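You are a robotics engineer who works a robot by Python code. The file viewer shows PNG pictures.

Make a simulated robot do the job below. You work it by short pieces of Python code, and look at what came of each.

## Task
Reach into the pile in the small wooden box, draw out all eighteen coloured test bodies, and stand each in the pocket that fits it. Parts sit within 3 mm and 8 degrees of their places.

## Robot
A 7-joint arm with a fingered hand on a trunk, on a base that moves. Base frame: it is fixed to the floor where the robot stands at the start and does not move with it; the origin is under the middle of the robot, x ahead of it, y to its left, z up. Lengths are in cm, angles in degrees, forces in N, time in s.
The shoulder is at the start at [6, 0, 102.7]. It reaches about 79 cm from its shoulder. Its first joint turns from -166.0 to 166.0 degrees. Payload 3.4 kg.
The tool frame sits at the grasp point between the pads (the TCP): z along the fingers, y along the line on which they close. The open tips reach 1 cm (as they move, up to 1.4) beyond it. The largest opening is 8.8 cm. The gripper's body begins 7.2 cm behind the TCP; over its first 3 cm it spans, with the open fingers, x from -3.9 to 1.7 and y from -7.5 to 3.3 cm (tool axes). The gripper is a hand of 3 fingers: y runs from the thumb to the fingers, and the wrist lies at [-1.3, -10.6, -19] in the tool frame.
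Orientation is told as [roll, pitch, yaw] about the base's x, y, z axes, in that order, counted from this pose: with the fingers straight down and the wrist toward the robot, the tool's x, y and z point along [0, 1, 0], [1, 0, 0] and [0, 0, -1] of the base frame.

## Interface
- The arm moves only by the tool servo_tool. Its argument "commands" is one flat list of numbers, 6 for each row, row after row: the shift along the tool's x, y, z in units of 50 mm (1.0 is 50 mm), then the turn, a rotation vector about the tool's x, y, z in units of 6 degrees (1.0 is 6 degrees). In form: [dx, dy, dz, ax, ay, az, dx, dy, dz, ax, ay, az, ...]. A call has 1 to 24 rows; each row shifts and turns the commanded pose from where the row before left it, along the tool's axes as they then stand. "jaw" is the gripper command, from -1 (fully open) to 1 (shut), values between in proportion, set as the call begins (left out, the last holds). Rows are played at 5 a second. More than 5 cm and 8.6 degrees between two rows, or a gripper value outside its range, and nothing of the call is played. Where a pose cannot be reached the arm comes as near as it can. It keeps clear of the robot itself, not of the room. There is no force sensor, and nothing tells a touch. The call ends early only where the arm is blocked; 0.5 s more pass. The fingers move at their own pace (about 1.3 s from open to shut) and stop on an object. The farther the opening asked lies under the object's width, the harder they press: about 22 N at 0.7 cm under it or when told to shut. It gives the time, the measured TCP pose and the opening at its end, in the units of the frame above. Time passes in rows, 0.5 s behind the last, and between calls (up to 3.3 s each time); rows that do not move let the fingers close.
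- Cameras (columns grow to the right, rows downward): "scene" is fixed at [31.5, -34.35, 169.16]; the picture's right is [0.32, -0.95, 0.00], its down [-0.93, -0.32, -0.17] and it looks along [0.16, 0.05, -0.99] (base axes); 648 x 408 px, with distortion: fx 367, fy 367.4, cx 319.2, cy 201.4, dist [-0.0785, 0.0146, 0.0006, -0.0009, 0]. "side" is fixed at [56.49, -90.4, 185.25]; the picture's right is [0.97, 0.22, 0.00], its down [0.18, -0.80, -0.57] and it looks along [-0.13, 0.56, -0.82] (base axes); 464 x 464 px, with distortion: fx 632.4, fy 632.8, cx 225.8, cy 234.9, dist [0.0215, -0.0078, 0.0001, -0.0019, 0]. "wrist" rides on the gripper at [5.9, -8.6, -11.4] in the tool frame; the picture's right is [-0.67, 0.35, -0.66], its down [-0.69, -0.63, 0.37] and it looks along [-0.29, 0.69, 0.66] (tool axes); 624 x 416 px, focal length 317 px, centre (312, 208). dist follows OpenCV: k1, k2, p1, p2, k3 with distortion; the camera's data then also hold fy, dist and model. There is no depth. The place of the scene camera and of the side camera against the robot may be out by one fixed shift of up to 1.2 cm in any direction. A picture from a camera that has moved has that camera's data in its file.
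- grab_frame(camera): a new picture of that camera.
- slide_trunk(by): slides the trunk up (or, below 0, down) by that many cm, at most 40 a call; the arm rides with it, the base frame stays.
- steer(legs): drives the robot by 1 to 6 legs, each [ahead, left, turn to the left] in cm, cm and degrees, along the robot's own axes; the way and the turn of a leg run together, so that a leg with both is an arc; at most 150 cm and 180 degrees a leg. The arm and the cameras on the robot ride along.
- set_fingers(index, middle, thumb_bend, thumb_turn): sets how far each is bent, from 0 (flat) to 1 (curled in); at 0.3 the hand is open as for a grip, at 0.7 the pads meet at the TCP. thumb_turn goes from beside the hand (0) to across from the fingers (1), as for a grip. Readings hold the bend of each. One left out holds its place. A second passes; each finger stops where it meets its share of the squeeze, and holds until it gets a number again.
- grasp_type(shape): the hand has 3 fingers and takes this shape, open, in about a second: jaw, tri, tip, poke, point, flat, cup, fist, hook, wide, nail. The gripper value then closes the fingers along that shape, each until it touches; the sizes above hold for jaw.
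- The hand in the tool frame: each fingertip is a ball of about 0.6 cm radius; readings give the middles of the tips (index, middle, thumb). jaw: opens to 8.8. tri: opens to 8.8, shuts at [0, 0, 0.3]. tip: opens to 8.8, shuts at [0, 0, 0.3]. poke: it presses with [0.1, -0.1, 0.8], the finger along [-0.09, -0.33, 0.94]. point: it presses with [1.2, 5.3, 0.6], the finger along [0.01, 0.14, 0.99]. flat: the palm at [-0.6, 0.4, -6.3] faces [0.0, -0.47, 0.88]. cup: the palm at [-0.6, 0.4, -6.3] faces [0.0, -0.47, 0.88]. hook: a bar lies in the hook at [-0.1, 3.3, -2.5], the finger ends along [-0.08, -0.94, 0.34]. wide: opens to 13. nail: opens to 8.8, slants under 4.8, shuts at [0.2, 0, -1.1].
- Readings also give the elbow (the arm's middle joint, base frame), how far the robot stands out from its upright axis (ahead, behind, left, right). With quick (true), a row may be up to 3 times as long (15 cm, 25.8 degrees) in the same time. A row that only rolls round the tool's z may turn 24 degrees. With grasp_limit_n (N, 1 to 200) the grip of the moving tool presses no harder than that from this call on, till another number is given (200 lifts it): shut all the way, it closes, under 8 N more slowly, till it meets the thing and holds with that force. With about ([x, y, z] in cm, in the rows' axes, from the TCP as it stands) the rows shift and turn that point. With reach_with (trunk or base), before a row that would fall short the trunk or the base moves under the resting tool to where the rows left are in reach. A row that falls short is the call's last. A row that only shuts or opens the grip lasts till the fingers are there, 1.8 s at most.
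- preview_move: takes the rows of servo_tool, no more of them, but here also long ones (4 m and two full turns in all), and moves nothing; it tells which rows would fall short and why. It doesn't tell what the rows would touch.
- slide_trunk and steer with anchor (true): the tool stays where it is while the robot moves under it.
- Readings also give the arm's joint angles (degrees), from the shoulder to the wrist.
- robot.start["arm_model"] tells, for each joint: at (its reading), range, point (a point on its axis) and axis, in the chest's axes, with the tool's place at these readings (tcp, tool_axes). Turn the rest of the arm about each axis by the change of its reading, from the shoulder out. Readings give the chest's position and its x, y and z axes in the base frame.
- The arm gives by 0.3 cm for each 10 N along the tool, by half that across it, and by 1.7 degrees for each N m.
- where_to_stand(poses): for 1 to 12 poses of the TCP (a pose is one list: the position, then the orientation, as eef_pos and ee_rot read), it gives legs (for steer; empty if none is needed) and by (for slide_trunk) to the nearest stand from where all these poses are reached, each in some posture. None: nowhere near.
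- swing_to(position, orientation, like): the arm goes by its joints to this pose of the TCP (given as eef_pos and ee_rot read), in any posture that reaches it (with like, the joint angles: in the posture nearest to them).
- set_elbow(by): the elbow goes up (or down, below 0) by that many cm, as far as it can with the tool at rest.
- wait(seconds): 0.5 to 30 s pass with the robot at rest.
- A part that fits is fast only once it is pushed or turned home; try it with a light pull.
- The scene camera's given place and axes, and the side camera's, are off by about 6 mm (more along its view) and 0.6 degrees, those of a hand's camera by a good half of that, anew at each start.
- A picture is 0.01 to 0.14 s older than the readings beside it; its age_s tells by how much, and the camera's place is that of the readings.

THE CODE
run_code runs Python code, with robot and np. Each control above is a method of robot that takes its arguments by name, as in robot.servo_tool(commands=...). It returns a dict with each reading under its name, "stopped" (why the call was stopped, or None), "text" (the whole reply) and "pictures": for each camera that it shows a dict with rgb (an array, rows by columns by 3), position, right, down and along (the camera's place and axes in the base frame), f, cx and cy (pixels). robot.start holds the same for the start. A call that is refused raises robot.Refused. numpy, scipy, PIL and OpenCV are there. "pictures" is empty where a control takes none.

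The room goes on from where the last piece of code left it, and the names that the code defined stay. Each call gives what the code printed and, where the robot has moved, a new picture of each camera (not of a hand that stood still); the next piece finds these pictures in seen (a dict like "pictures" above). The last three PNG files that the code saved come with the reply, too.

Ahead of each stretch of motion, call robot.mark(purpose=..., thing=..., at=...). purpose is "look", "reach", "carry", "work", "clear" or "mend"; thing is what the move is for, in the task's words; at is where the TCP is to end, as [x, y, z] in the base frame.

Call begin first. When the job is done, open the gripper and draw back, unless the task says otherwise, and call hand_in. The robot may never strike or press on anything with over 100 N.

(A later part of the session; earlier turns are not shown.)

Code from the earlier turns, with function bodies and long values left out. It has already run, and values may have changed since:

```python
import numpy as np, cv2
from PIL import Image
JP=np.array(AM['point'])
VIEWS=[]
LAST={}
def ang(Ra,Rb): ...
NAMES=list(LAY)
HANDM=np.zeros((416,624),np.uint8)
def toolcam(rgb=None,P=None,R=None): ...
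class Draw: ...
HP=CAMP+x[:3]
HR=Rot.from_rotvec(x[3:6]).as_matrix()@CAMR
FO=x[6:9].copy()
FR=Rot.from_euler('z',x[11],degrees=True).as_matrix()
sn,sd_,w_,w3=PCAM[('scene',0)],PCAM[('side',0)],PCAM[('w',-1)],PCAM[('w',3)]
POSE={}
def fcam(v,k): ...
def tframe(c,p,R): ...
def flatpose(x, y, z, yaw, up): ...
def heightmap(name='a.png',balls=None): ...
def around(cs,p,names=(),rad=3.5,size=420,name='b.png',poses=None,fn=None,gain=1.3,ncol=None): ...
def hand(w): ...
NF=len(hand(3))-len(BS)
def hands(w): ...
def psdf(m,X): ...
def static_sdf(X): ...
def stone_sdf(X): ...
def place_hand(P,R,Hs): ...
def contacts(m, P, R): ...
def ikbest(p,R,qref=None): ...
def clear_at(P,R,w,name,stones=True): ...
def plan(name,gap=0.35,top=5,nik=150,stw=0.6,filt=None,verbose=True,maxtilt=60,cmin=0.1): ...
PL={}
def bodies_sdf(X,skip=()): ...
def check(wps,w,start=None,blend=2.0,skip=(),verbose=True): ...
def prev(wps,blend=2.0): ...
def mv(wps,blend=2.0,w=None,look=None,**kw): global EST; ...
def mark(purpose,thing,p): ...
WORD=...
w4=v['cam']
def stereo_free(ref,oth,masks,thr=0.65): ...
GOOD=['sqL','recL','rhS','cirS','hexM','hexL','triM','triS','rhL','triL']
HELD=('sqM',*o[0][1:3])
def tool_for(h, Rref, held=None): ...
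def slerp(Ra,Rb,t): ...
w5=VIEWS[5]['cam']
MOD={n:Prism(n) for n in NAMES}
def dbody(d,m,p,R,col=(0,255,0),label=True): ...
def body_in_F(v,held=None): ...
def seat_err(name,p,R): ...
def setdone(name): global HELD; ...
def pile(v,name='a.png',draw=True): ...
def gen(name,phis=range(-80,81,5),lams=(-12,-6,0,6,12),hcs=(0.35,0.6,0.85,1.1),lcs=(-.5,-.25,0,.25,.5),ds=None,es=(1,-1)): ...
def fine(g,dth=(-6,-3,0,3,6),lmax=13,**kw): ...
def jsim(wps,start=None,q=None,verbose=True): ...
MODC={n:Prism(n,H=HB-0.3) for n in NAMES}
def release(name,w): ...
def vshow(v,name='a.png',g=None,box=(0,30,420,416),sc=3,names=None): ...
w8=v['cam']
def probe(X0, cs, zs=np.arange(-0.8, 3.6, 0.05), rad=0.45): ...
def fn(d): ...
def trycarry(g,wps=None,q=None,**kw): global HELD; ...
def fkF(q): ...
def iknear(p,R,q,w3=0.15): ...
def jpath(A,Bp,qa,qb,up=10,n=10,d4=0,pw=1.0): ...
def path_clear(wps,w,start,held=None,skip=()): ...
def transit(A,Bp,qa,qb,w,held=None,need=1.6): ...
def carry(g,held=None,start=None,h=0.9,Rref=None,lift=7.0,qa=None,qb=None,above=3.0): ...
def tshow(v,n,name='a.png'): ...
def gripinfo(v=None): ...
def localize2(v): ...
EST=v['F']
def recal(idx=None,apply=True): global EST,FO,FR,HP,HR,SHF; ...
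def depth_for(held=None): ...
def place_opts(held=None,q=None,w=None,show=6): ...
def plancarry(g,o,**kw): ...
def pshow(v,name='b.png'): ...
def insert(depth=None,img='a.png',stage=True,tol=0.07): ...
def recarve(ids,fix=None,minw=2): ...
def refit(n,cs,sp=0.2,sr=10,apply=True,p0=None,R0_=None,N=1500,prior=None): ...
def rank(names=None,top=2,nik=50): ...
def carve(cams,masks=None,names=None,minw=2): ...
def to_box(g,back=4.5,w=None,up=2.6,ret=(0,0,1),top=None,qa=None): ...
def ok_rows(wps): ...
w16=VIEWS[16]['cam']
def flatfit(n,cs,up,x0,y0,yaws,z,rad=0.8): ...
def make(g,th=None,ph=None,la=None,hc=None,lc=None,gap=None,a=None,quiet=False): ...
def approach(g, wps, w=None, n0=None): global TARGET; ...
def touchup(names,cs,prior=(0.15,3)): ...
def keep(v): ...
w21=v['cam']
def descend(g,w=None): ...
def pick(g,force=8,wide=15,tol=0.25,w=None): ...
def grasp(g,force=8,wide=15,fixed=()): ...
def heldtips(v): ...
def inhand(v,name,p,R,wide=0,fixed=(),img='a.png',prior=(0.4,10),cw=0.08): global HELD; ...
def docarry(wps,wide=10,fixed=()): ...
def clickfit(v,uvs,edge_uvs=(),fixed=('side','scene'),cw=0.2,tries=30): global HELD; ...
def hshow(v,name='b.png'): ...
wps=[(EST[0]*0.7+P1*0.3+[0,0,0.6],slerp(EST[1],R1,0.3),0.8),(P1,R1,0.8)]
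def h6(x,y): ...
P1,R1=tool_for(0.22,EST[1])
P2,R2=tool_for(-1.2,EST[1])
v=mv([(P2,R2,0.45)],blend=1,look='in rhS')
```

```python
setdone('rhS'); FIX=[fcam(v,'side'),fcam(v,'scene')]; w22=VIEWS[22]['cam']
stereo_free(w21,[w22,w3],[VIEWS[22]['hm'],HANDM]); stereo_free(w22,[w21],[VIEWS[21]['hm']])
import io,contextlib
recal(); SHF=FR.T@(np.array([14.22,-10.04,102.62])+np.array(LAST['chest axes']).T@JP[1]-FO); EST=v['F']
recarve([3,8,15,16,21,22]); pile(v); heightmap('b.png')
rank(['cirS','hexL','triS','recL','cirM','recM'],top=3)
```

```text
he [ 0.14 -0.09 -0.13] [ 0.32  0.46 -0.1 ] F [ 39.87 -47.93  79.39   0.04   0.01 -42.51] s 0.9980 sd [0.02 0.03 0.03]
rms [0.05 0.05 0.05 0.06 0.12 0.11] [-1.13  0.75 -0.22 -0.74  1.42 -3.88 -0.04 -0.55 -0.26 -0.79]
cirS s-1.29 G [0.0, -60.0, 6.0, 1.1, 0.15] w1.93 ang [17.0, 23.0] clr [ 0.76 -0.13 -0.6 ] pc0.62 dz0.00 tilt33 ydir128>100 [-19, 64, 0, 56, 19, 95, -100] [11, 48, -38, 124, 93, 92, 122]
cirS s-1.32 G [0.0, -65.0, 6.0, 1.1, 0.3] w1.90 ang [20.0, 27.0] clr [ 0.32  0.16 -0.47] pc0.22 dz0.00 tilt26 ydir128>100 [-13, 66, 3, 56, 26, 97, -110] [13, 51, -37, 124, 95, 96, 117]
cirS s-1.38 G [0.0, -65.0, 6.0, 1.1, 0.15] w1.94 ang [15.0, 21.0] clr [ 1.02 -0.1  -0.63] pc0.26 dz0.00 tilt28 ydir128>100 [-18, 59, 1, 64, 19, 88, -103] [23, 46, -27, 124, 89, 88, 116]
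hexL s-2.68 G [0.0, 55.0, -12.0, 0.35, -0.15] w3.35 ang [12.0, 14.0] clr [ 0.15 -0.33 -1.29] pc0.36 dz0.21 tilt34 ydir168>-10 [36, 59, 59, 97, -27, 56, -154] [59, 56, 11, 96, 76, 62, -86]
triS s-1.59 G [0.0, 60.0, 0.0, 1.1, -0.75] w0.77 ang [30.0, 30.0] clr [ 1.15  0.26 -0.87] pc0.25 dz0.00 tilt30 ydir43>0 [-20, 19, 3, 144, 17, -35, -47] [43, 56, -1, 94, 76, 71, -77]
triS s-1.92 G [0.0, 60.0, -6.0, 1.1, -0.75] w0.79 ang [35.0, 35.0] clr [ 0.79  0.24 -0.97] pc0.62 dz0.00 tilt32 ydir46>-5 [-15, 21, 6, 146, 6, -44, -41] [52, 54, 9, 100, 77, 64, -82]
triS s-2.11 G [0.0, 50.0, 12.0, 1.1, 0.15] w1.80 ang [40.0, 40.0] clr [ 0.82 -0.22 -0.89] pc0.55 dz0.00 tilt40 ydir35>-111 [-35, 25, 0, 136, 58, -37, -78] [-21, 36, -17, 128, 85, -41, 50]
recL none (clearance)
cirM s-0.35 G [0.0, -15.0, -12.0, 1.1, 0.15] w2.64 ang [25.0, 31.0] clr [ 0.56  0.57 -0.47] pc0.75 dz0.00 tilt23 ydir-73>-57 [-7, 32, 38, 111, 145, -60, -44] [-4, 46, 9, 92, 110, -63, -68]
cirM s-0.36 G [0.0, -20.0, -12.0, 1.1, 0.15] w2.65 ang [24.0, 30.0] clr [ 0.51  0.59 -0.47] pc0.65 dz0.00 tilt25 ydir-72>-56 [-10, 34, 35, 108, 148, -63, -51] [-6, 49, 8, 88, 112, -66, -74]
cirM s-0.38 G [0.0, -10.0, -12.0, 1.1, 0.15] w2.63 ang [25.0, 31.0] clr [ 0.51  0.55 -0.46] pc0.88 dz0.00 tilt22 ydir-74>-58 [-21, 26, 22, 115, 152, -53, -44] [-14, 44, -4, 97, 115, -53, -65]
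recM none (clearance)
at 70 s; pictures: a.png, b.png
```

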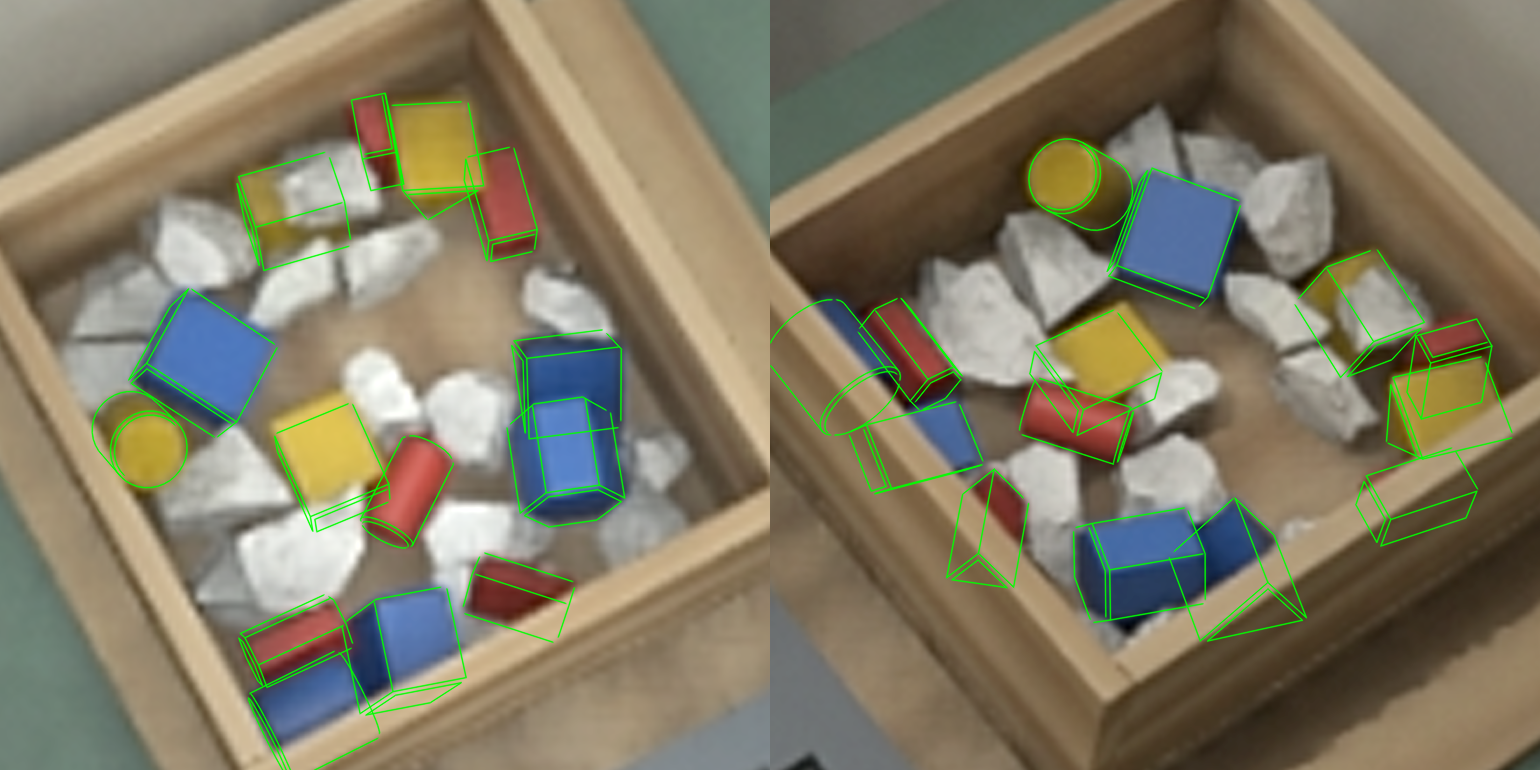

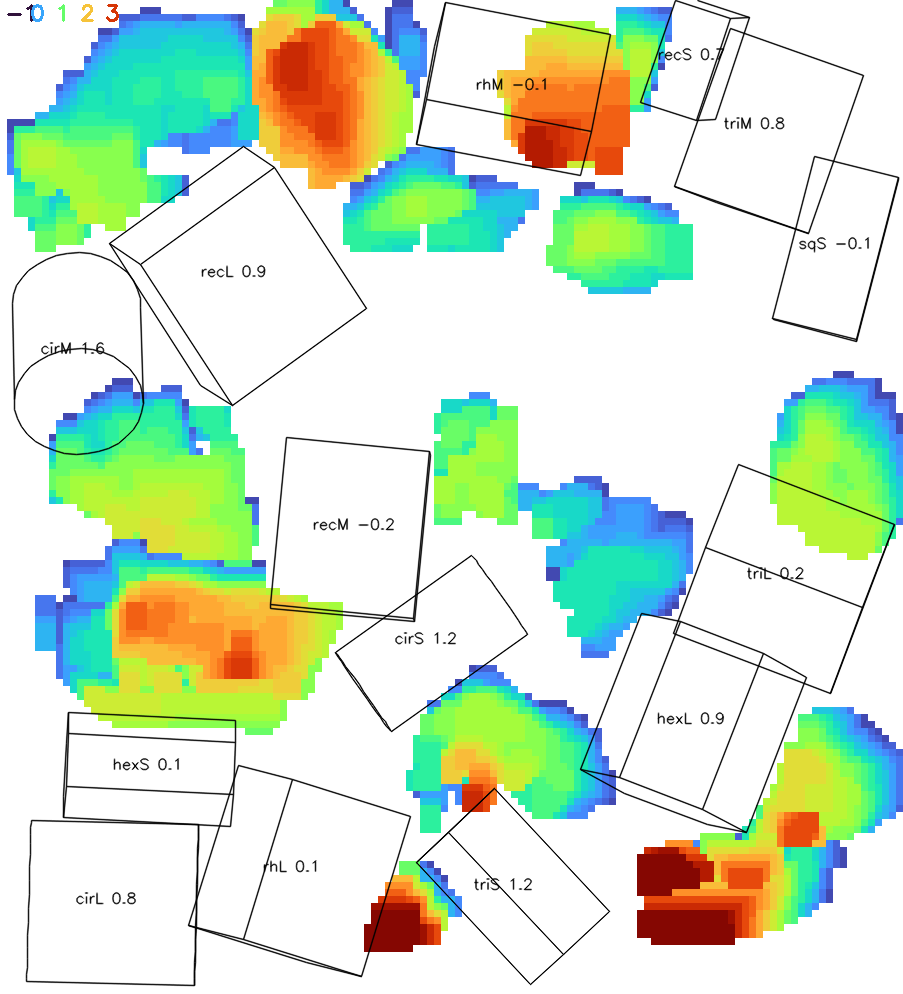

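```python
touchup(['cirM'],[w21,w22,w5,w4,w3,w8]+FIX,prior=(0.1,3))
POSE['recM']=(POSE['recM'][0]+[0.02,0.35,-0.02],flatpose(0,0,0,86,0)[1])
for sg in(1,-1):
    a=plan('cirM',top=2,nik=60,stw=1.0,filt=lambda G,P,R:(R[:,1,1]*sg>0),maxtilt=50)
    if a:
        h=fine(a[0],top=3,nik=20,stw=1.0,dth=(0,),lmax=19); PL['f',sg]=h
        for k in h[:2]: make(k)
```

```text
cirM [ 0.05  0.04 -0.13] 2.9 [(30, 110), (16, 36), (75, 120), (83, 120)] zmin -0.69
cirM s-0.65 G [0.0, 25.0, 12.0, 1.1, 0.0] w2.65 ang [24.0, 30.0] clr [ 0.22  0.28 -0.56] pc0.66 dz0.00 tilt32 ydir95>35 [2, 45, 12, 107, 58, 69, -126] [12, 55, -13, 73, 52, 66, -71]
cirM s-0.67 G [0.0, 20.0, 12.0, 1.1, 0.0] w2.65 ang [25.0, 31.0] clr [ 0.24  0.25 -0.53] pc0.72 dz0.00 tilt29 ydir94>34 [4, 42, 13, 112, 61, 65, -131] [9, 51, -15, 78, 52, 61, -73]
cirM s-0.47 G [0.0, 22.0, 12.0, 1.23, 0.12] w2.64 ang [23.0, 28.0] clr [ 0.11  0.43 -0.44] pc0.83 dz0.00 tilt30 ydir95>35 [3, 43, 13, 110, 60, 66, -129] [10, 52, -15, 76, 52, 63, -72]
cirM s-0.48 G [0.0, 25.0, 12.0, 1.23, 0.12] w2.64 ang [23.0, 28.0] clr [ 0.1   0.45 -0.45] pc0.80 dz0.00 tilt32 ydir95>35 [2, 45, 12, 107, 58, 69, -126] [12, 54, -14, 73, 52, 66, -71]
cirM s-0.54 G [0.0, 28.0, 15.0, 1.23, 0.0] w2.69 ang [25.0, 30.0] clr [ 0.15  0.37 -0.47] pc0.66 dz0.00 tilt32 ydir97>22 [0, 46, 11, 104, 54, 71, -121] [11, 52, -14, 79, 56, 61, -62]
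G [ 0.   22.   12.    1.23  0.12] w2.64 ang [23. 22. 13.] axial [1.11 0.58 1.64] margin +x-x+z-z [0.2 0.3 0.7 0.4] clr [ 0.11  0.43 -0.44] dz0.00 tips z [3.45 3.08 1.71]
G [ 0.   25.   12.    1.23  0.12] w2.64 ang [23. 21. 13.] axial [1.15 0.54 1.64] margin +x-x+z-z [0.3 0.3 0.6 0.4] clr [ 0.1   0.45 -0.45] dz0.00 tips z [3.48 3.06 1.71]
cirM s-0.42 G [0.0, -15.0, -12.0, 1.1, 0.15] w2.64 ang [25.0, 31.0] clr [ 0.46  0.57 -0.47] pc0.75 dz0.00 tilt22 ydir-71>-57 [-22, 27, 21, 114, 152, -54, -48] [-15, 46, -5, 92, 119, -57, -72]
cirM s-0.45 G [0.0, -20.0, -12.0, 1.1, 0.15] w2.65 ang [24.0, 30.0] clr [ 0.45  0.59 -0.5 ] pc0.65 dz0.00 tilt23 ydir-70>-56 [-9, 33, 37, 110, 145, -61, -48] [-6, 49, 8, 88, 112, -66, -74]
cirM s-0.36 G [0.0, -18.0, -12.0, 1.23, 0.27] w2.59 ang [28.0, 35.0] clr [ 0.57  0.65 -0.36] pc0.82 dz0.00 tilt23 ydir-70>-56 [-8, 32, 38, 111, 144, -60, -45] [-5, 48, 8, 89, 112, -65, -72]
cirM s-0.36 G [0.0, -15.0, -12.0, 1.23, 0.27] w2.59 ang [28.0, 34.0] clr [ 0.57  0.65 -0.37] pc0.91 dz0.00 tilt22 ydir-71>-57 [-6, 31, 40, 114, 141, -58, -41] [-4, 46, 9, 92, 110, -63, -69]
cirM s-0.39 G [0.0, -21.0, -18.0, 1.1, 0.39] w2.63 ang [33.0, 39.0] clr [ 0.59  0.63 -0.13] pc0.65 dz0.00 tilt18 ydir-69>-68 [-16, 34, 32, 107, 143, -66, -46] [-17, 58, -6, 73, 127, -75, -75]
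G [  0.   -18.   -12.     1.23   0.27] w2.59 ang [28. 18. 16.] axial [1.39 1.88 0.78] margin +x-x+z-z [0.2 0.4 0.8 0.2] clr [ 0.57  1.21 -0.36] dz0.00 tips z [1.81 1.94 3.25]
G [  0.   -15.   -12.     1.23   0.27] w2.59 ang [28. 17. 16.] axial [1.42 1.84 0.78] margin +x-x+z-z [0.2 0.5 0.8 0.2] clr [ 0.57  1.18 -0.37] dz0.00 tips z [1.83 1.9  3.26]
at 70 s; pictures: none, as the robot has not moved
```

```python
def why(g,w=None):
    w=w or g['w']+2*g['gap']; s=np.array([0,.6,1.2,2,3,4.5]); P=g['P']+s[:,None]*g['a']; Hs=hands(np.full(6,w)); X=place_hand(P,np.repeat(g['R'][None],6,0),Hs); r=Hs[...,3]; p,R=POSE[g['name']]
    for k,c in(('static',static_sdf(X)-r),('bodies',bodies_sdf(X,(g['name'],))-r),('self',psdf(MOD[g['name']],(X-p)@R)-r),('stones',stone_sdf(X[:,:NF])-r[:,:NF])):
        i,j=np.unravel_index(c.argmin(),c.shape); print('  ',k,'%.2f'%c.min(),'back',s[i],'sphere',j,X[i,j],end=';')
    print(' a',g['a'])
def gshow(g,cs,name='a.png',rad=4,w=None,ncol=3):
    T=hand(w or g['w']+2*g['gap']); T=T[[0,1,2,3,11,19]]
    def fn(d):
        for i,t in enumerate(T): d.ball(g['P']+g['R']@t[:3],t[3],(255,0,255) if i<3 else (0,255,255))
    around(cs,POSE[g['name']][0],[g['name']],rad,450,name,fn=fn,ncol=ncol)
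g=make(PL['f',1][0]); why(g); why(make(PL['f',-1][0]))
for y in(31.5,31,30.5,30): print(y,[probe(np.array([x,y]),[w3,w4,w5,w21,w22],zs=np.arange(-.8,2.5,.05)) for x in(-10.3,-9.8,-9.3)])
gshow(g,[w22,w5,w8,w16]+FIX)
```

```text
G [ 0.   22.   12.    1.23  0.12] w2.64 ang [23. 22. 13.] axial [1.11 0.58 1.64] margin +x-x+z-z [0.2 0.3 0.7 0.4] clr [ 0.11  0.43 -0.44] dz0.00 tips z [3.45 3.08 1.71]
   static 0.11 back 0.0 sphere 0 [-10.85  34.85   3.58];   bodies 0.43 back 0.0 sphere 1 [-9.53 35.21  3.21];   self 0.27 back 0.0 sphere 2 [-10.05  30.85   1.59];   stones -0.44 back 0.0 sphere 2 [-10.05  30.85   1.59]; a [ 0.35 -0.36  0.86]
G [  0.   -18.   -12.     1.23   0.27] w2.59 ang [28. 18. 16.] axial [1.39 1.88 0.78] margin +x-x+z-z [0.2 0.4 0.8 0.2] clr [ 0.57  1.21 -0.36] dz0.00 tips z [1.81 1.94 3.25]
   static 0.57 back 0.0 sphere 2 [-10.34  35.13   3.39];   bodies 1.21 back 0.0 sphere 2 [-10.34  35.13   3.39];   self 0.29 back 0.0 sphere 1 [-9.75 30.75  1.8 ];   stones -0.36 back 0.0 sphere 3 [-7.87 30.18  2.02]; a [ 0.22 -0.31  0.92]
31.5 [(1.0, 0.92), (0.95, 0.94), (1.25, 0.95)]
31 [(1.2, 0.93), (1.4, 0.92), (1.5, 0.92)]
30.5 [(1.4, 0.86), (1.35, 0.91), (1.65, 0.87)]
30 [(0.3, 0.75), (2.0, 0.79), (1.75, 0.94)]
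at 70 s; pictures: a.png
```

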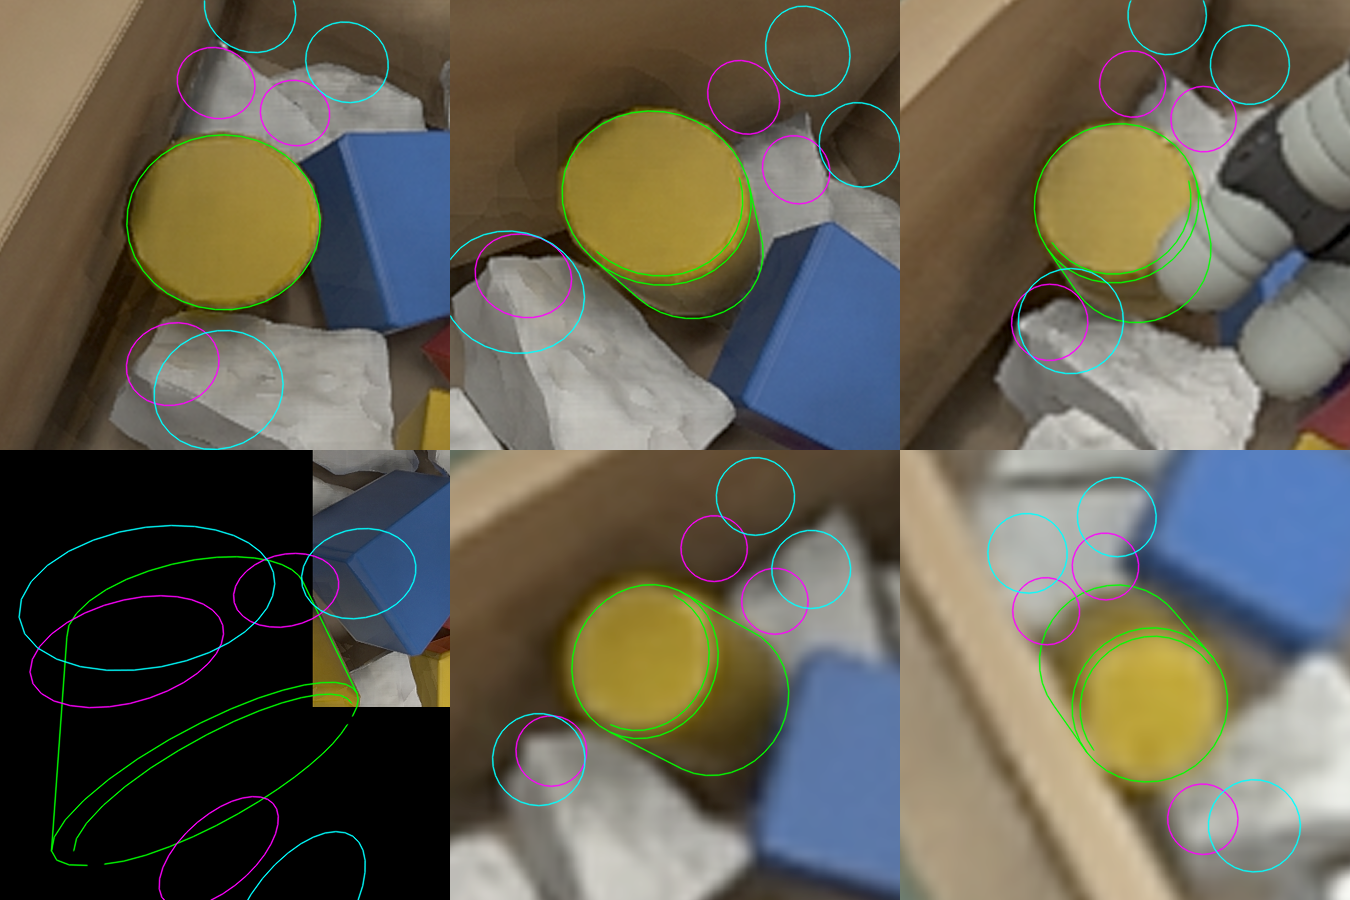

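```python
def scan(g,ths,phs,las,hcs,lcs,amax=36,gap=None,top=5,stw=1.0,dirs=None,axmax=1.9):
    n=g['name']; gap=gap or g['gap']; G,P,R=gen(n,ds=ths,es=(1,),phis=phs,lams=las,hcs=hcs,lcs=lcs); P,w,an,C,y=contacts(MODC[n],P,R); k=(an.max(1)<amax)&(C[...,2].max(1)<axmax)&(np.abs(y[:,0]-y[:,1])<0.45)
    G,P,R,w,an,C=[a[k] for a in(G,P,R,w,an,C)]; T=make(g,quiet=True)['T']; p=POSE[n][0]; Pw=P@T.T+p; Rw=T@R; best=None
    for f in (dirs or(0,0.5,1)):
        a=-Rw[:,:,2]*(1-f)+f*np.array([0,0,1.]); a/=np.linalg.norm(a,axis=1,keepdims=True); c=np.full((len(P),4),9.)
        for s in(0,.6,1.2,2,3,4.5):
            c[:,:3]=np.minimum(c[:,:3],np.array(clear_at(Pw+a*s,Rw,w+2*gap,n)).T); Hs=hands(w+2*gap)[:,:NF]
            c[:,3]=np.minimum(c[:,3],(psdf(MOD[n],(place_hand(Pw+a*s,Rw,Hs)-p)@T)-Hs[...,3]).min(1))
        sc=np.minimum(c[:,0],0.45)*1.5+np.minimum(c[:,1],0.3)*1.5+np.minimum(c[:,2],0.15)*1.5*stw+np.minimum(c[:,3],0.2)*1.5-an.max(1)/120-np.abs(G[:,5])*0.1-np.clip(C[...,2].max(1)-1.45,0,9)*0.5-np.clip(0.2-C[...,2].min(1),0,9)*0.5
        if best is None: best=[sc,a,c]
        else: k=sc>best[0]; best[0][k]=sc[k]; best[1][k]=a[k]; best[2][k]=c[k]
    out=[]
    for j in np.argsort(-best[0])[:top]:
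        print('%.2f self %.2f'%(best[0][j],best[2][j,3]),end=' '); out.append(make(g,*G[j,[0,2,3,4,5]],gap=gap,a=best[1][j]))
    return out
h=scan(g,[-15,-10,-5,0,5,10,15],[5,12,19,26,33],[12,16,20,24],[.9,1.0,1.1,1.2,1.3],[-.3,-.15,0,.15,.3],amax=40,gap=0.3,axmax=2.0); why(h[0])
```

```text
0.68 self 0.21 G [-10.   19.   16.    1.3   0.3] w2.62 ang [30. 20. 13.] axial [1.05 0.53 1.84] margin +x-x+z-z [0.2 0.7 0.7 0.3] clr [0.27 0.29 0.01] dz0.00 tips z [3.45 3.   1.93]
0.68 self 0.23 G [-10.    12.    12.     1.3    0.15] w2.62 ang [25. 22. 10.] axial [1.06 0.76 1.71] margin +x-x+z-z [0.2 0.3 0.8 0.3] clr [ 0.36  0.27 -0.14] dz0.00 tips z [3.47 3.16 1.8 ]
0.67 self 0.16 G [-15.   26.   20.    1.3   0.3] w2.65 ang [31. 22. 18.] axial [1.04 0.33 1.95] margin +x-x+z-z [0.3 0.7 0.6 0.2] clr [0.29 0.21 0.15] dz0.00 tips z [3.46 2.82 2.06]
0.66 self 0.21 G [-10.   12.   16.    1.3   0.3] w2.61 ang [31. 21. 13.] axial [0.95 0.62 1.84] margin +x-x+z-z [0.2 0.6 0.8 0.3] clr [0.25 0.27 0.05] dz0.00 tips z [3.37 3.05 1.94]
0.66 self 0.23 G [-10.    5.   12.    1.3   0. ] w2.62 ang [22. 27.  7.] axial [0.96 0.87 1.7 ] margin +x-x+z-z [0.4 0.2 0.8 0.3] clr [ 0.41  0.25 -0.19] dz0.00 tips z [3.39 3.21 1.78]
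   static 0.27 back 0.0 sphere 0 [-10.68  34.97   3.54];   bodies 0.29 back 0.0 sphere 1 [-9.35 35.1   3.1 ];   self 0.21 back 0.0 sphere 2 [-10.59  30.86   1.84];   stones 0.01 back 0.0 sphere 2 [-10.59  30.86   1.84]; a [ 0.34 -0.35  0.87]
at 70 s; pictures: none, as the robot has not moved
```

```python
g=h[0]; g['qa'],_=ikbest(g['P'],g['R'],np.array([0,40,0,110,60,60,-125])); trycarry(g); wps=to_box(g,w=3.0)
if ok_rows(wps):
    release('rhS',2.6); v=approach(g,wps,w=3.3); vshow(v,g=g)
```

```text
transit up,d4,pw (16, 10, 1) clear 2.0 len 33 zmax 13.9
{'static': '0.30@0/75 s0', 'bodies': '0.47@0/75 s1', 'stones': '0.18@0/75 s2', 'held': [-0.1, 0.4, 1.5, 3.0, 5.1, 5.0, 3.2, 2.7, 2.8, 3.3, 5.7, 5.9, 3.8, 1.9, 0.9]}
jsim step 7 travel [23, 47, 41, 35, 18, 18, 67] end [5, 46, -19, 82, 50, 58, -62] margin 31
transit up,d4,pw (20, 10, 1) clear 1.7 len 44 zmax 10.6
{'static': '1.01@0/90 s0', 'bodies': '0.75@0/90 s1', 'stones': '2.98@89/90 s2'}
jsim step 83 travel [125, 149, 165, 21, 150, 143, 184] end [34, 43, 45, 115, 41, 52, -107] margin 0
every row is in reach
open 2.52 71.3
rows 18 t 75.4 at [-8.8  31.31  6.57] err [-0.05  0.04 -0.22] deg 0.54 w 3.28 q [-18, 34, -14, 114, 72, 76, -124]
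loc n=102/130 F [-8.86 31.37  6.57] vs reading [-0.01  0.09 -0.08] sd [0.01 0.06 0.04]
view 28 true-cmd [-0.11  0.1  -0.21] [-0.23  0.2   0.26]
at 75 s; pictures: scene, wrist, side, a.png
```

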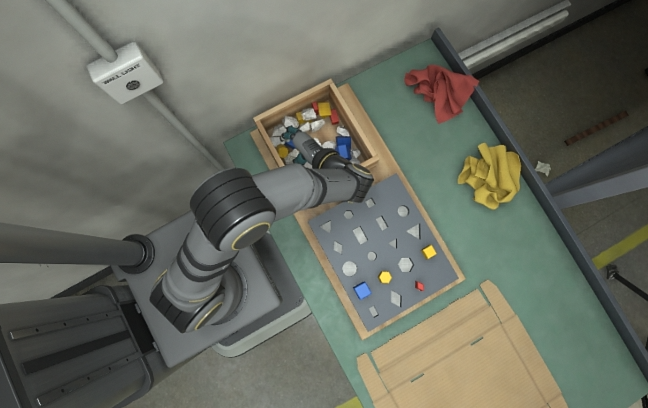

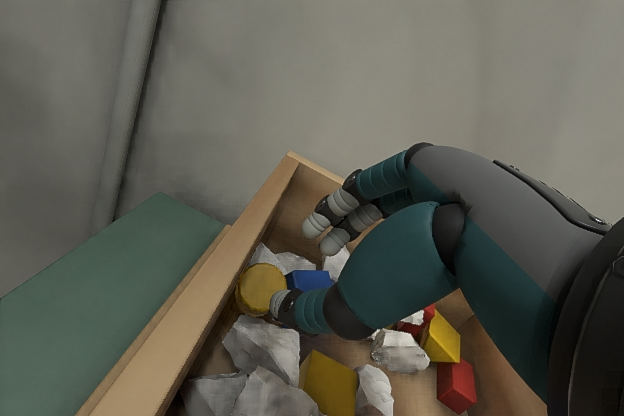

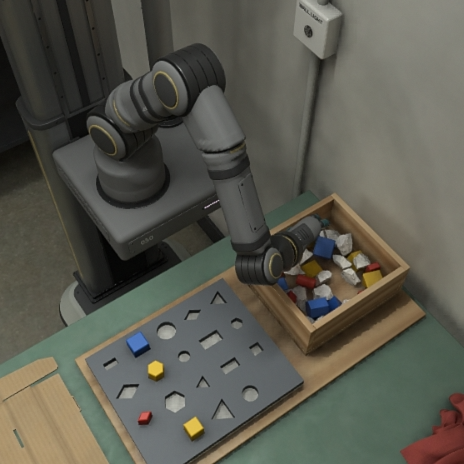

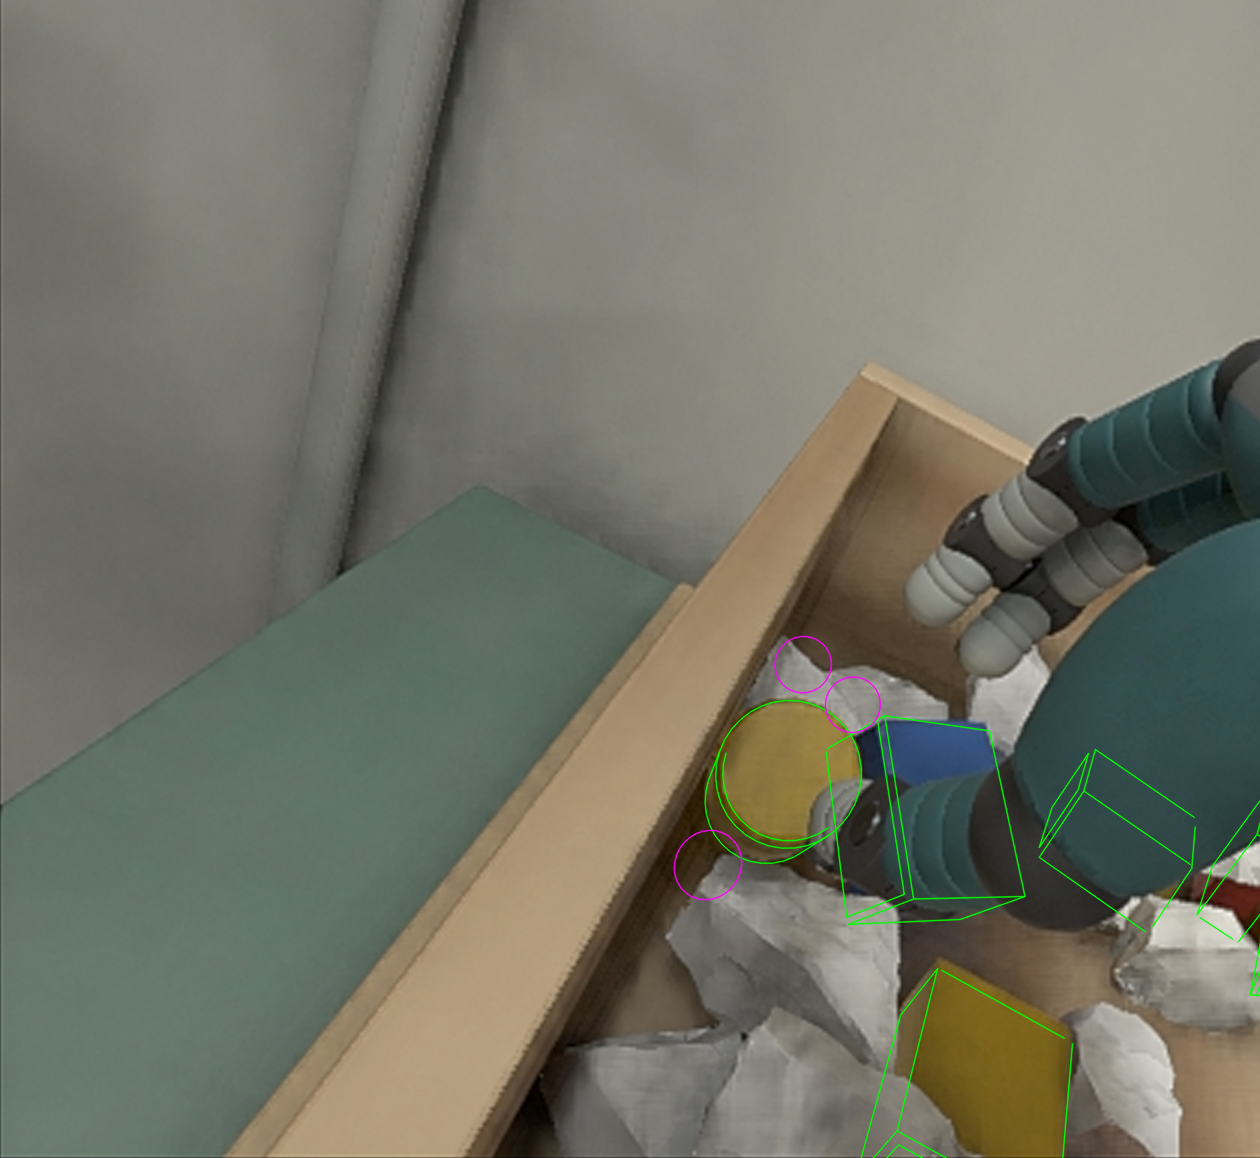

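```python
GOOD+=['recM','sqS']; w28=v['cam']; touchup(['cirM'],[w28,w21,w22,w5,w4,w3,w8]+FIX,prior=(0.1,3)); keep(v)
g=make(g,gap=0.33); v=pick(g,wide=25)
```

```text
cirM [-0.01 -0.    0.01] 0.4 [(45, 116), (29, 110), (18, 36), (77, 120)] zmin -0.69
G [-10.   19.   16.    1.3   0.3] w2.62 ang [30. 20. 13.] axial [1.05 0.53 1.84] margin +x-x+z-z [0.2 0.7 0.7 0.3] clr [0.27 0.28 0.  ] dz0.00 tips z [3.45 3.   1.94]
{'static': '0.27@19/20 s0', 'bodies': '0.28@19/20 s1', 'stones': '0.00@19/20 s2'}
rows 4 t 76.7 at [-10.06  32.72   2.94] err [ 0.22 -0.12  0.07] deg 0.31 w 3.26 q [-20, 39, -13, 115, 77, 73, -130]
loc n=109/127 F [-10.1   32.67   2.97] vs reading [-0.01 -0.11 -0.06] sd [0.01 0.03 0.02]
view 29 true-cmd [ 0.18 -0.17  0.1 ] [-0.05  0.14 -0.45]
off plan [-0.13 -0.11 -0.21] 0.5 deg
tips [[0.48, 2.3, 0.37], [-1.0, 2.19, 0.35], [0.07, -2.15, 0.15]]
held off, not closing
at 77 s; pictures: scene, wrist, side, a.png
```

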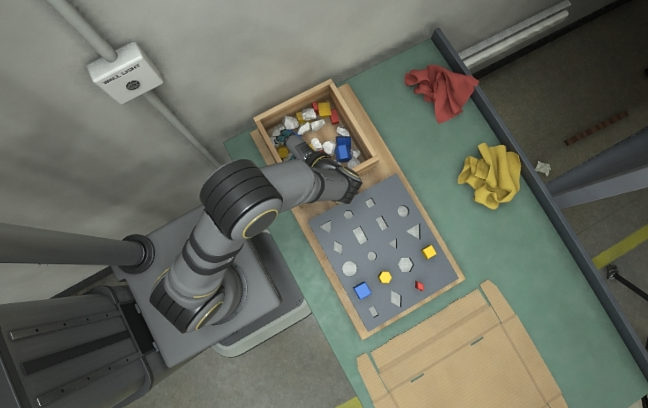

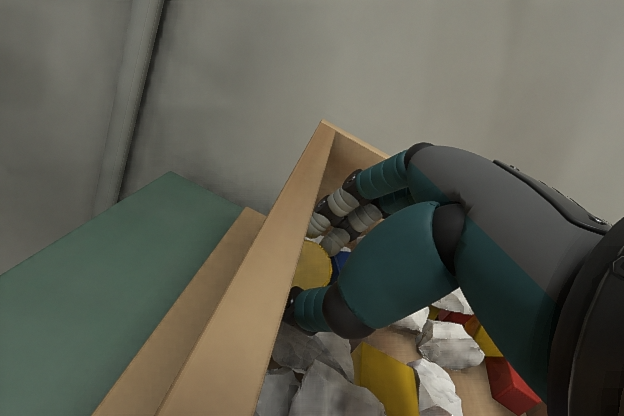

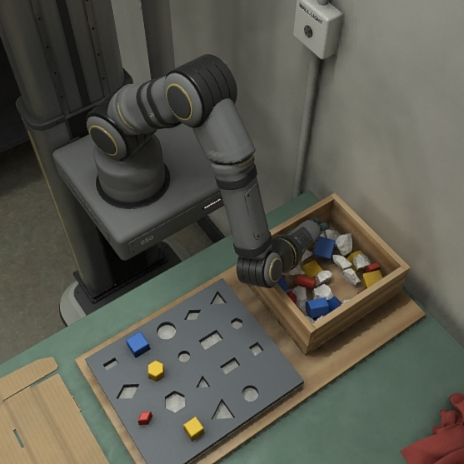

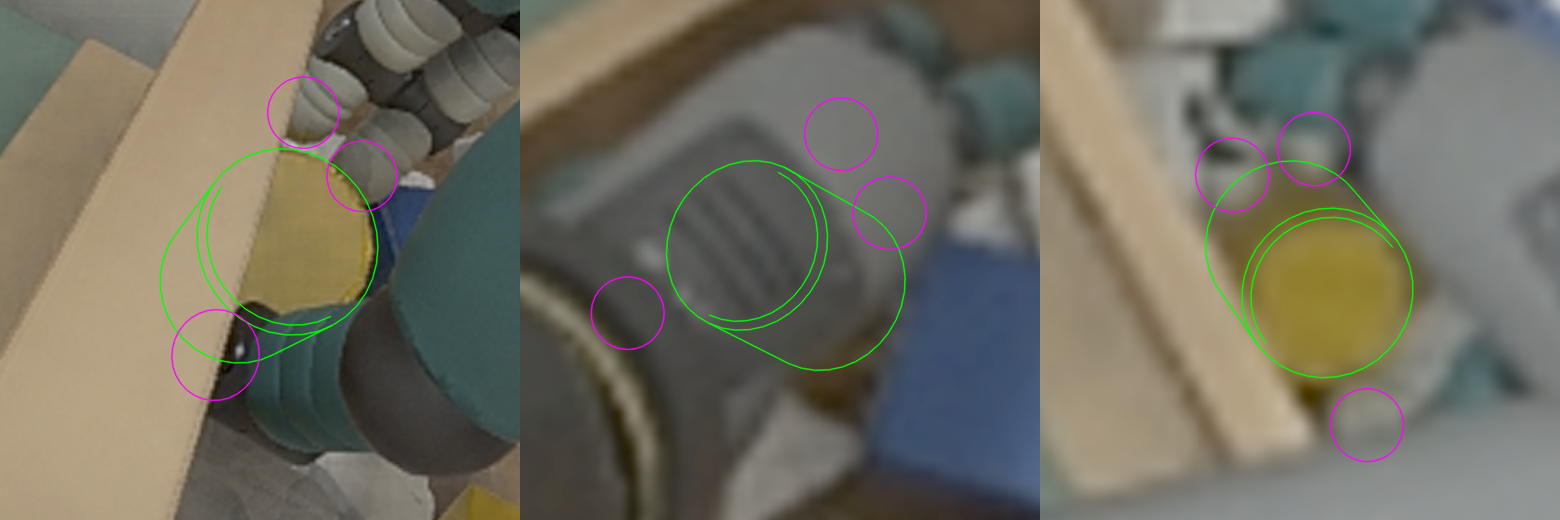

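```python
def nudge(g,extra=0):
    v=mv([(g['P']+extra,g['R'],0.5)],blend=0.1,look='at '+g['name']); print('off plan',g['R'].T@(EST[0]-g['P']),'%.1f deg'%ang(EST[1],g['R'])); tshow(v,g['name'],'c.png'); return v
v=nudge(g)
if np.linalg.norm(EST[0]-g['P'])<0.2: v=grasp(g,wide=25,fixed=['scene'])
```

```text
rows 1 t 77.7 at [-10.38  32.97   3.02] err [-0.09  0.13  0.15] deg 0.43 w 3.32 q [-20, 39, -13, 116, 77, 73, -130]
loc n=101/116 F [-10.39  32.87   2.92] vs reading [ 0.03 -0.13 -0.1 ] sd [0.01 0.04 0.02]
view 30 true-cmd [-0.1   0.03  0.05] [-0.06  0.11  0.15]
off plan [0.11 0.04 0.01] 0.2 deg
tips [[0.48, 2.3, 0.37], [-1.0, 2.19, 0.35], [0.16, -2.31, 0.22]]
grip t 79.0 w 2.41 [[0.49, 1.5, 0.33], [-0.86, 1.75, 0.29], [0.01, -1.91, 0.23]] [0.62, 0.59, 0.58, 1.0]
loc n=97/116 F [-10.31  32.87   2.78] vs reading [-0.04 -0.2   0.01] sd [0.01 0.03 0.02]
view 31 true-cmd [ 0.08 -0.01 -0.13] [-0. -0. -0.]
inhand [-0.69  0.27  1.07] shift [ 0.11 -0.08 -0.22] rot [  7.27  -6.95 -10.16] [(5, 120), (59, 124)] gaps [ 0.07 -0.13 -0.06]
tips in body [[1.89, 0.24, 0.85], [1.47, -0.99, 0.29], [-1.68, 0.88, 1.41]] axis in tool [ 0.4  -0.21 -0.89]
at 79 s; pictures: scene, wrist, side, c.png, a.png
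```

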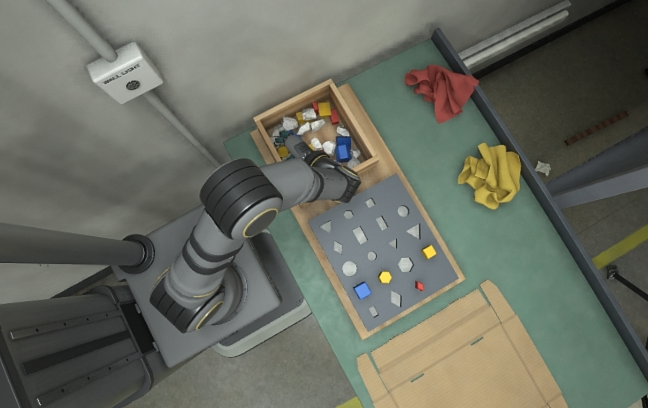

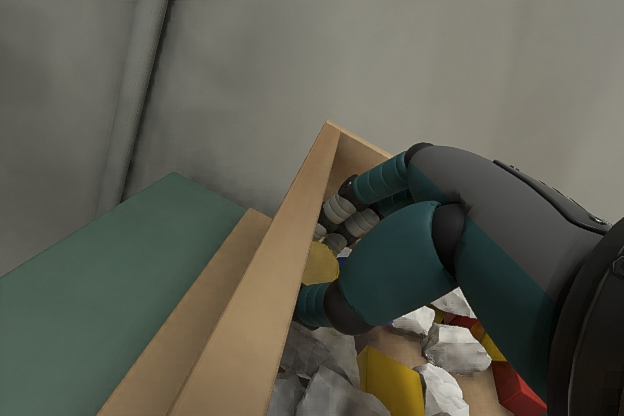

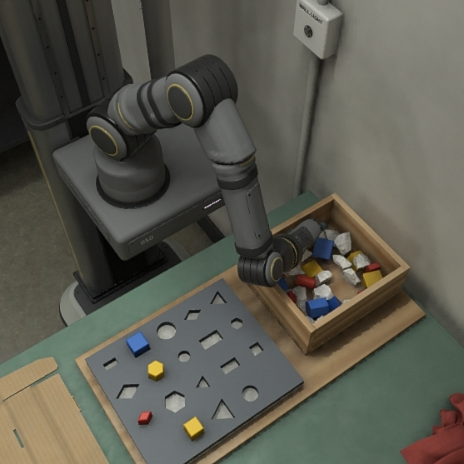

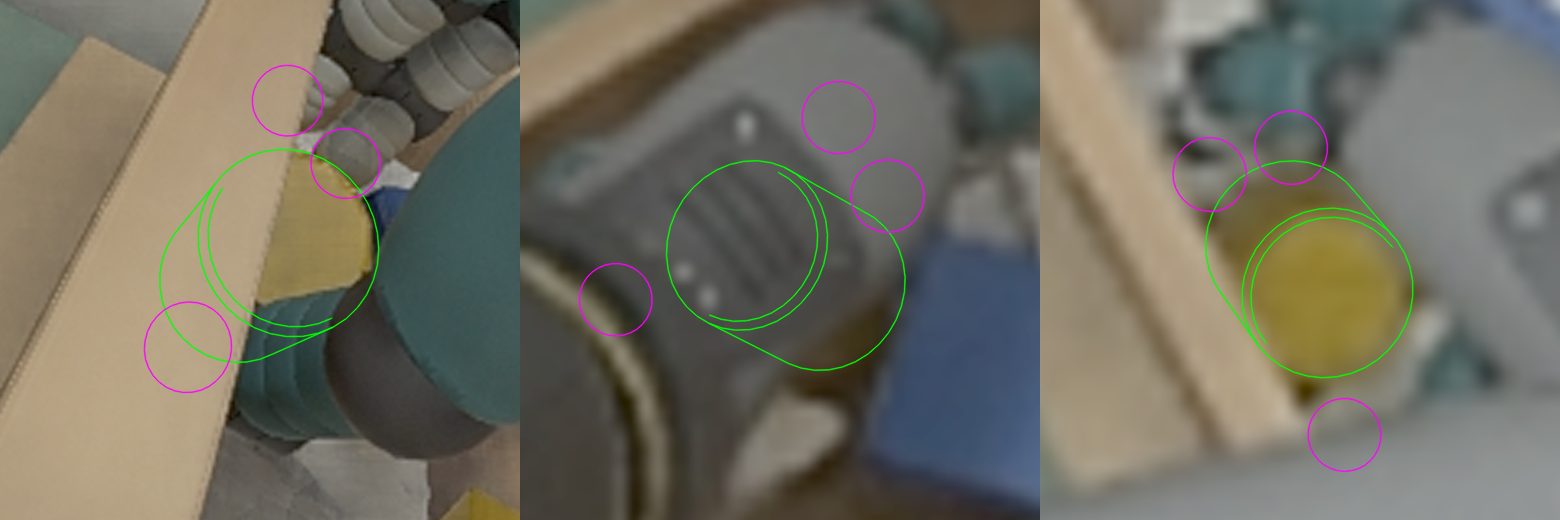

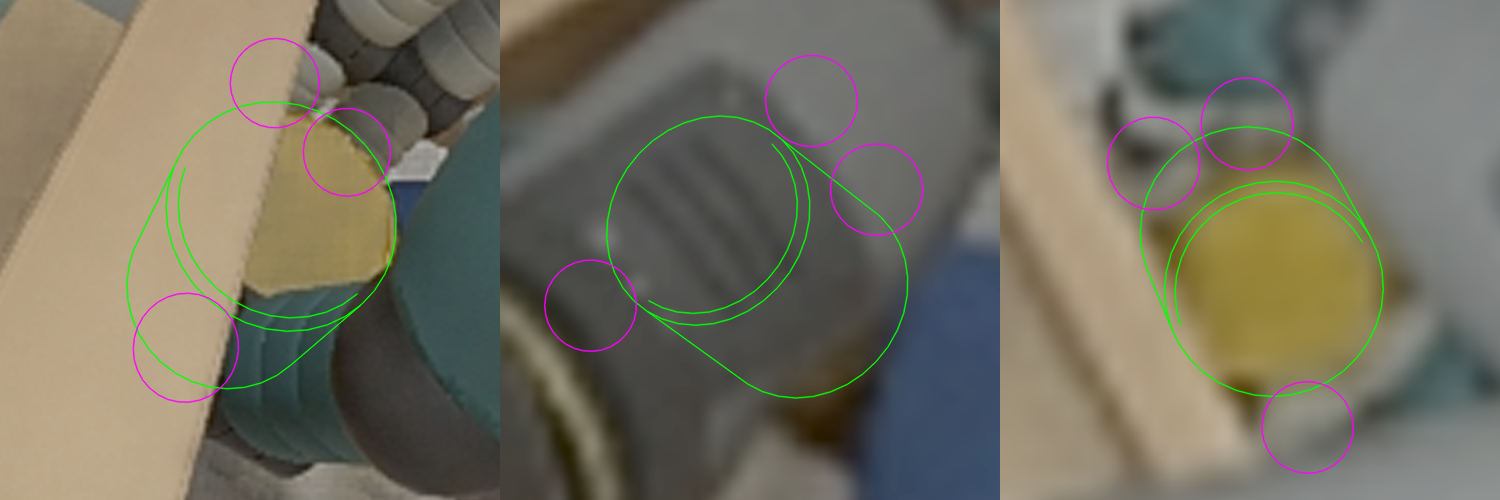

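```python
def lift(g,h=7.0,wide=20,a=None):
    n=HELD[0]; P,R=EST; a=g['a'] if a is None else np.array(a)/np.linalg.norm(a); p2=P+a*3; wps=[(P+a*1.0,R,1.2),(p2,R,2.5),(p2+[0,0,h-3*a[2]],R,3.5)]; check(wps,LAST['width'])
    mark('carry',WORD[n],g['Pp']); v=mv(wps,look='lifted '+n); inhand(v,*HELD,wide=wide,cw=0.2,prior=(0.4,15)); gripinfo(); return v
def carry2(o,h=1.7,above=2.5,stage=None):
    Ph,Rh=stage or tool_for(h,o['R']); wps=transit(EST,(Ph+[0,0,above],Rh),np.array(LAST['joint angles']),o['q'],LAST['width'],HELD)+[(Ph,Rh,2.2)]
    check(wps,LAST['width']); jsim(wps); prev(wps); return wps
v=lift(g,8); O=place_opts(show=3); wps=carry2(O[0])
```

```text
{'static': '0.24@0/25 s0', 'bodies': '0.51@0/25 s1', 'stones': '0.15@0/25 s2', 'held': [0.0, 0.1, 1.0, 1.3, 1.4]}
rows 5 t 80.6 at [-9.57 32.   10.88] err [-0.28  0.19  0.09] deg 0.23 w 2.33 q [-20, 26, -15, 116, 70, 77, -118]
loc n=120/159 F [-9.64 32.1  10.89] vs reading [ 0.01  0.11 -0.02] sd [0.01 0.06 0.05]
view 32 true-cmd [-0.07  0.1   0.01] [-0.02  0.03 -0.24]
inhand [-0.73  0.34  1.31] shift [-0.05  0.07  0.25] rot [ 6.13  4.07 -7.8 ] [(44, 122)] gaps [ 0.13 -0.06 -0.11]
tips in body [[1.83, 0.05, 1.11], [1.23, -1.16, 0.69], [-1.53, 1.24, 1.52]] axis in tool [ 0.31 -0.16 -0.94]
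k 2 cost 1.18 clr 1.81 (far 3.8 bodies 3.8) ydir 3 tilt 20 [5, 39, -16, 100, 65, 36, -62]
k 1 cost 1.21 clr 1.81 (far 3.8 bodies 3.8) ydir -12 tilt 20 [-1, 36, -19, 106, 71, 27, -54]
k 3 cost 1.23 clr 1.81 (far 3.8 bodies 3.8) ydir 18 tilt 20 [9, 43, -13, 92, 57, 45, -69]
depth -1.22
transit up,d4,pw (16, 10, 1) clear 1.5 len 33 zmax 14.5
{'static': '2.56@0/70 s2', 'bodies': '3.80@0/70 s68', 'stones': '7.88@0/70 s2', 'held': [1.8, 3.5, 5.1, 6.5, 5.0, 3.8, 3.2, 2.8, 2.9, 4.8, 6.5, 4.8, 2.7, 1.7]}
jsim step 7 travel [42, 34, 33, 24, 25, 42, 69] end [13, 34, -6, 100, 52, 34, -53] margin 27
every row is in reach
at 81 s; pictures: scene, wrist, side, a.png
```

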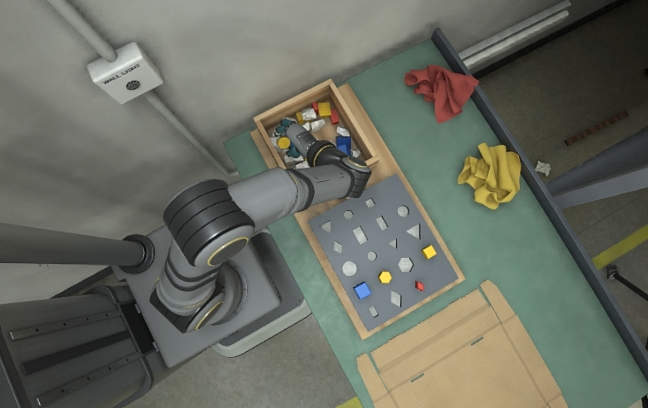

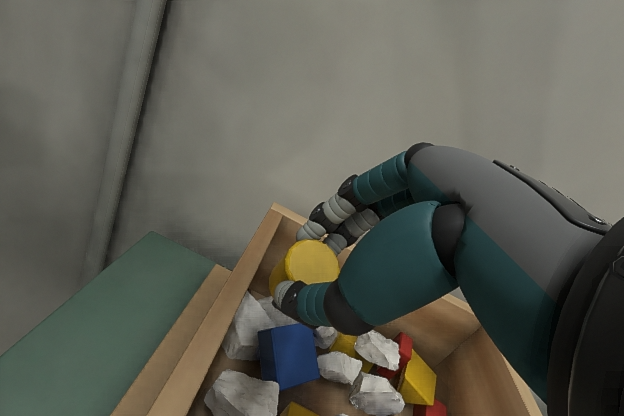

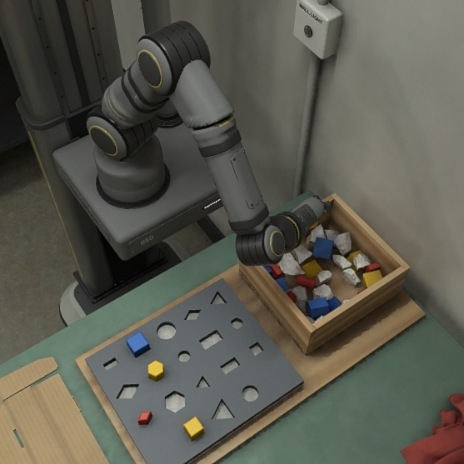

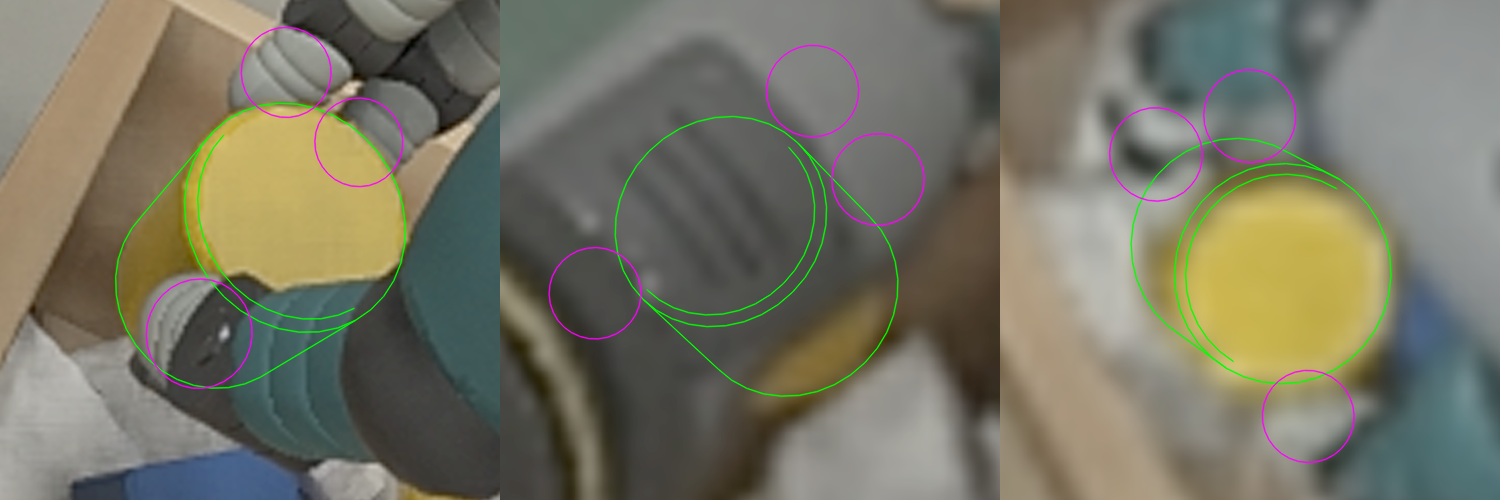

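```python
import inspect
for n in NAMES:
    m=MOD[n]; print(n,m.kind,np.round(m.V[:m.n,:2],2).tolist() if m.kind!='cir' else round(np.linalg.norm(m.V[0,:2]),2))
```

```text
triM tri [[1.55, 0.89], [-1.55, 0.89], [-0.0, -1.79]]
hexS hex [[0.99, 0.57], [0.0, 1.14], [-0.99, 0.57], [-0.99, -0.57], [-0.0, -1.14], [0.99, -0.57]]
sqS sq [[0.93, -0.93], [0.93, 0.93], [-0.93, 0.93], [-0.93, -0.93]]
rhM rh [[1.12, 0.0], [0.0, 1.8], [-1.12, -0.0], [-0.0, -1.8]]
recL rec [[1.05, -1.93], [1.05, 1.93], [-1.05, 1.93], [-1.05, -1.93]]
recM rec [[0.84, -1.54], [0.84, 1.54], [-0.84, 1.54], [-0.84, -1.54]]
cirM cir 1.38
cirL cir 1.73
cirS cir 1.04
triS tri [[1.16, 0.67], [-1.16, 0.67], [-0.0, -1.34]]
triL tri [[1.93, 1.12], [-1.93, 1.12], [-0.0, -2.23]]
sqL sq [[1.54, -1.54], [1.54, 1.54], [-1.54, 1.54], [-1.54, -1.54]]
hexM hex [[1.32, 0.76], [0.0, 1.52], [-1.32, 0.76], [-1.32, -0.76], [-0.0, -1.52], [1.32, -0.76]]
hexL hex [[1.65, 0.95], [0.0, 1.9], [-1.65, 0.95], [-1.65, -0.95], [-0.0, -1.9], [1.65, -0.95]]
sqM sq [[1.22, -1.22], [1.22, 1.22], [-1.22, 1.22], [-1.22, -1.22]]
recS rec [[0.63, -1.16], [0.63, 1.16], [-0.63, 1.16], [-0.63, -1.16]]
rhL rh [[1.4, 0.0], [0.0, 2.24], [-1.4, -0.0], [-0.0, -2.24]]
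rhS rh [[0.82, 0.0], [0.0, 1.34], [-0.82, -0.0], [-0.0, -1.34]]
at 81 s; pictures: none, as the robot has not moved
```

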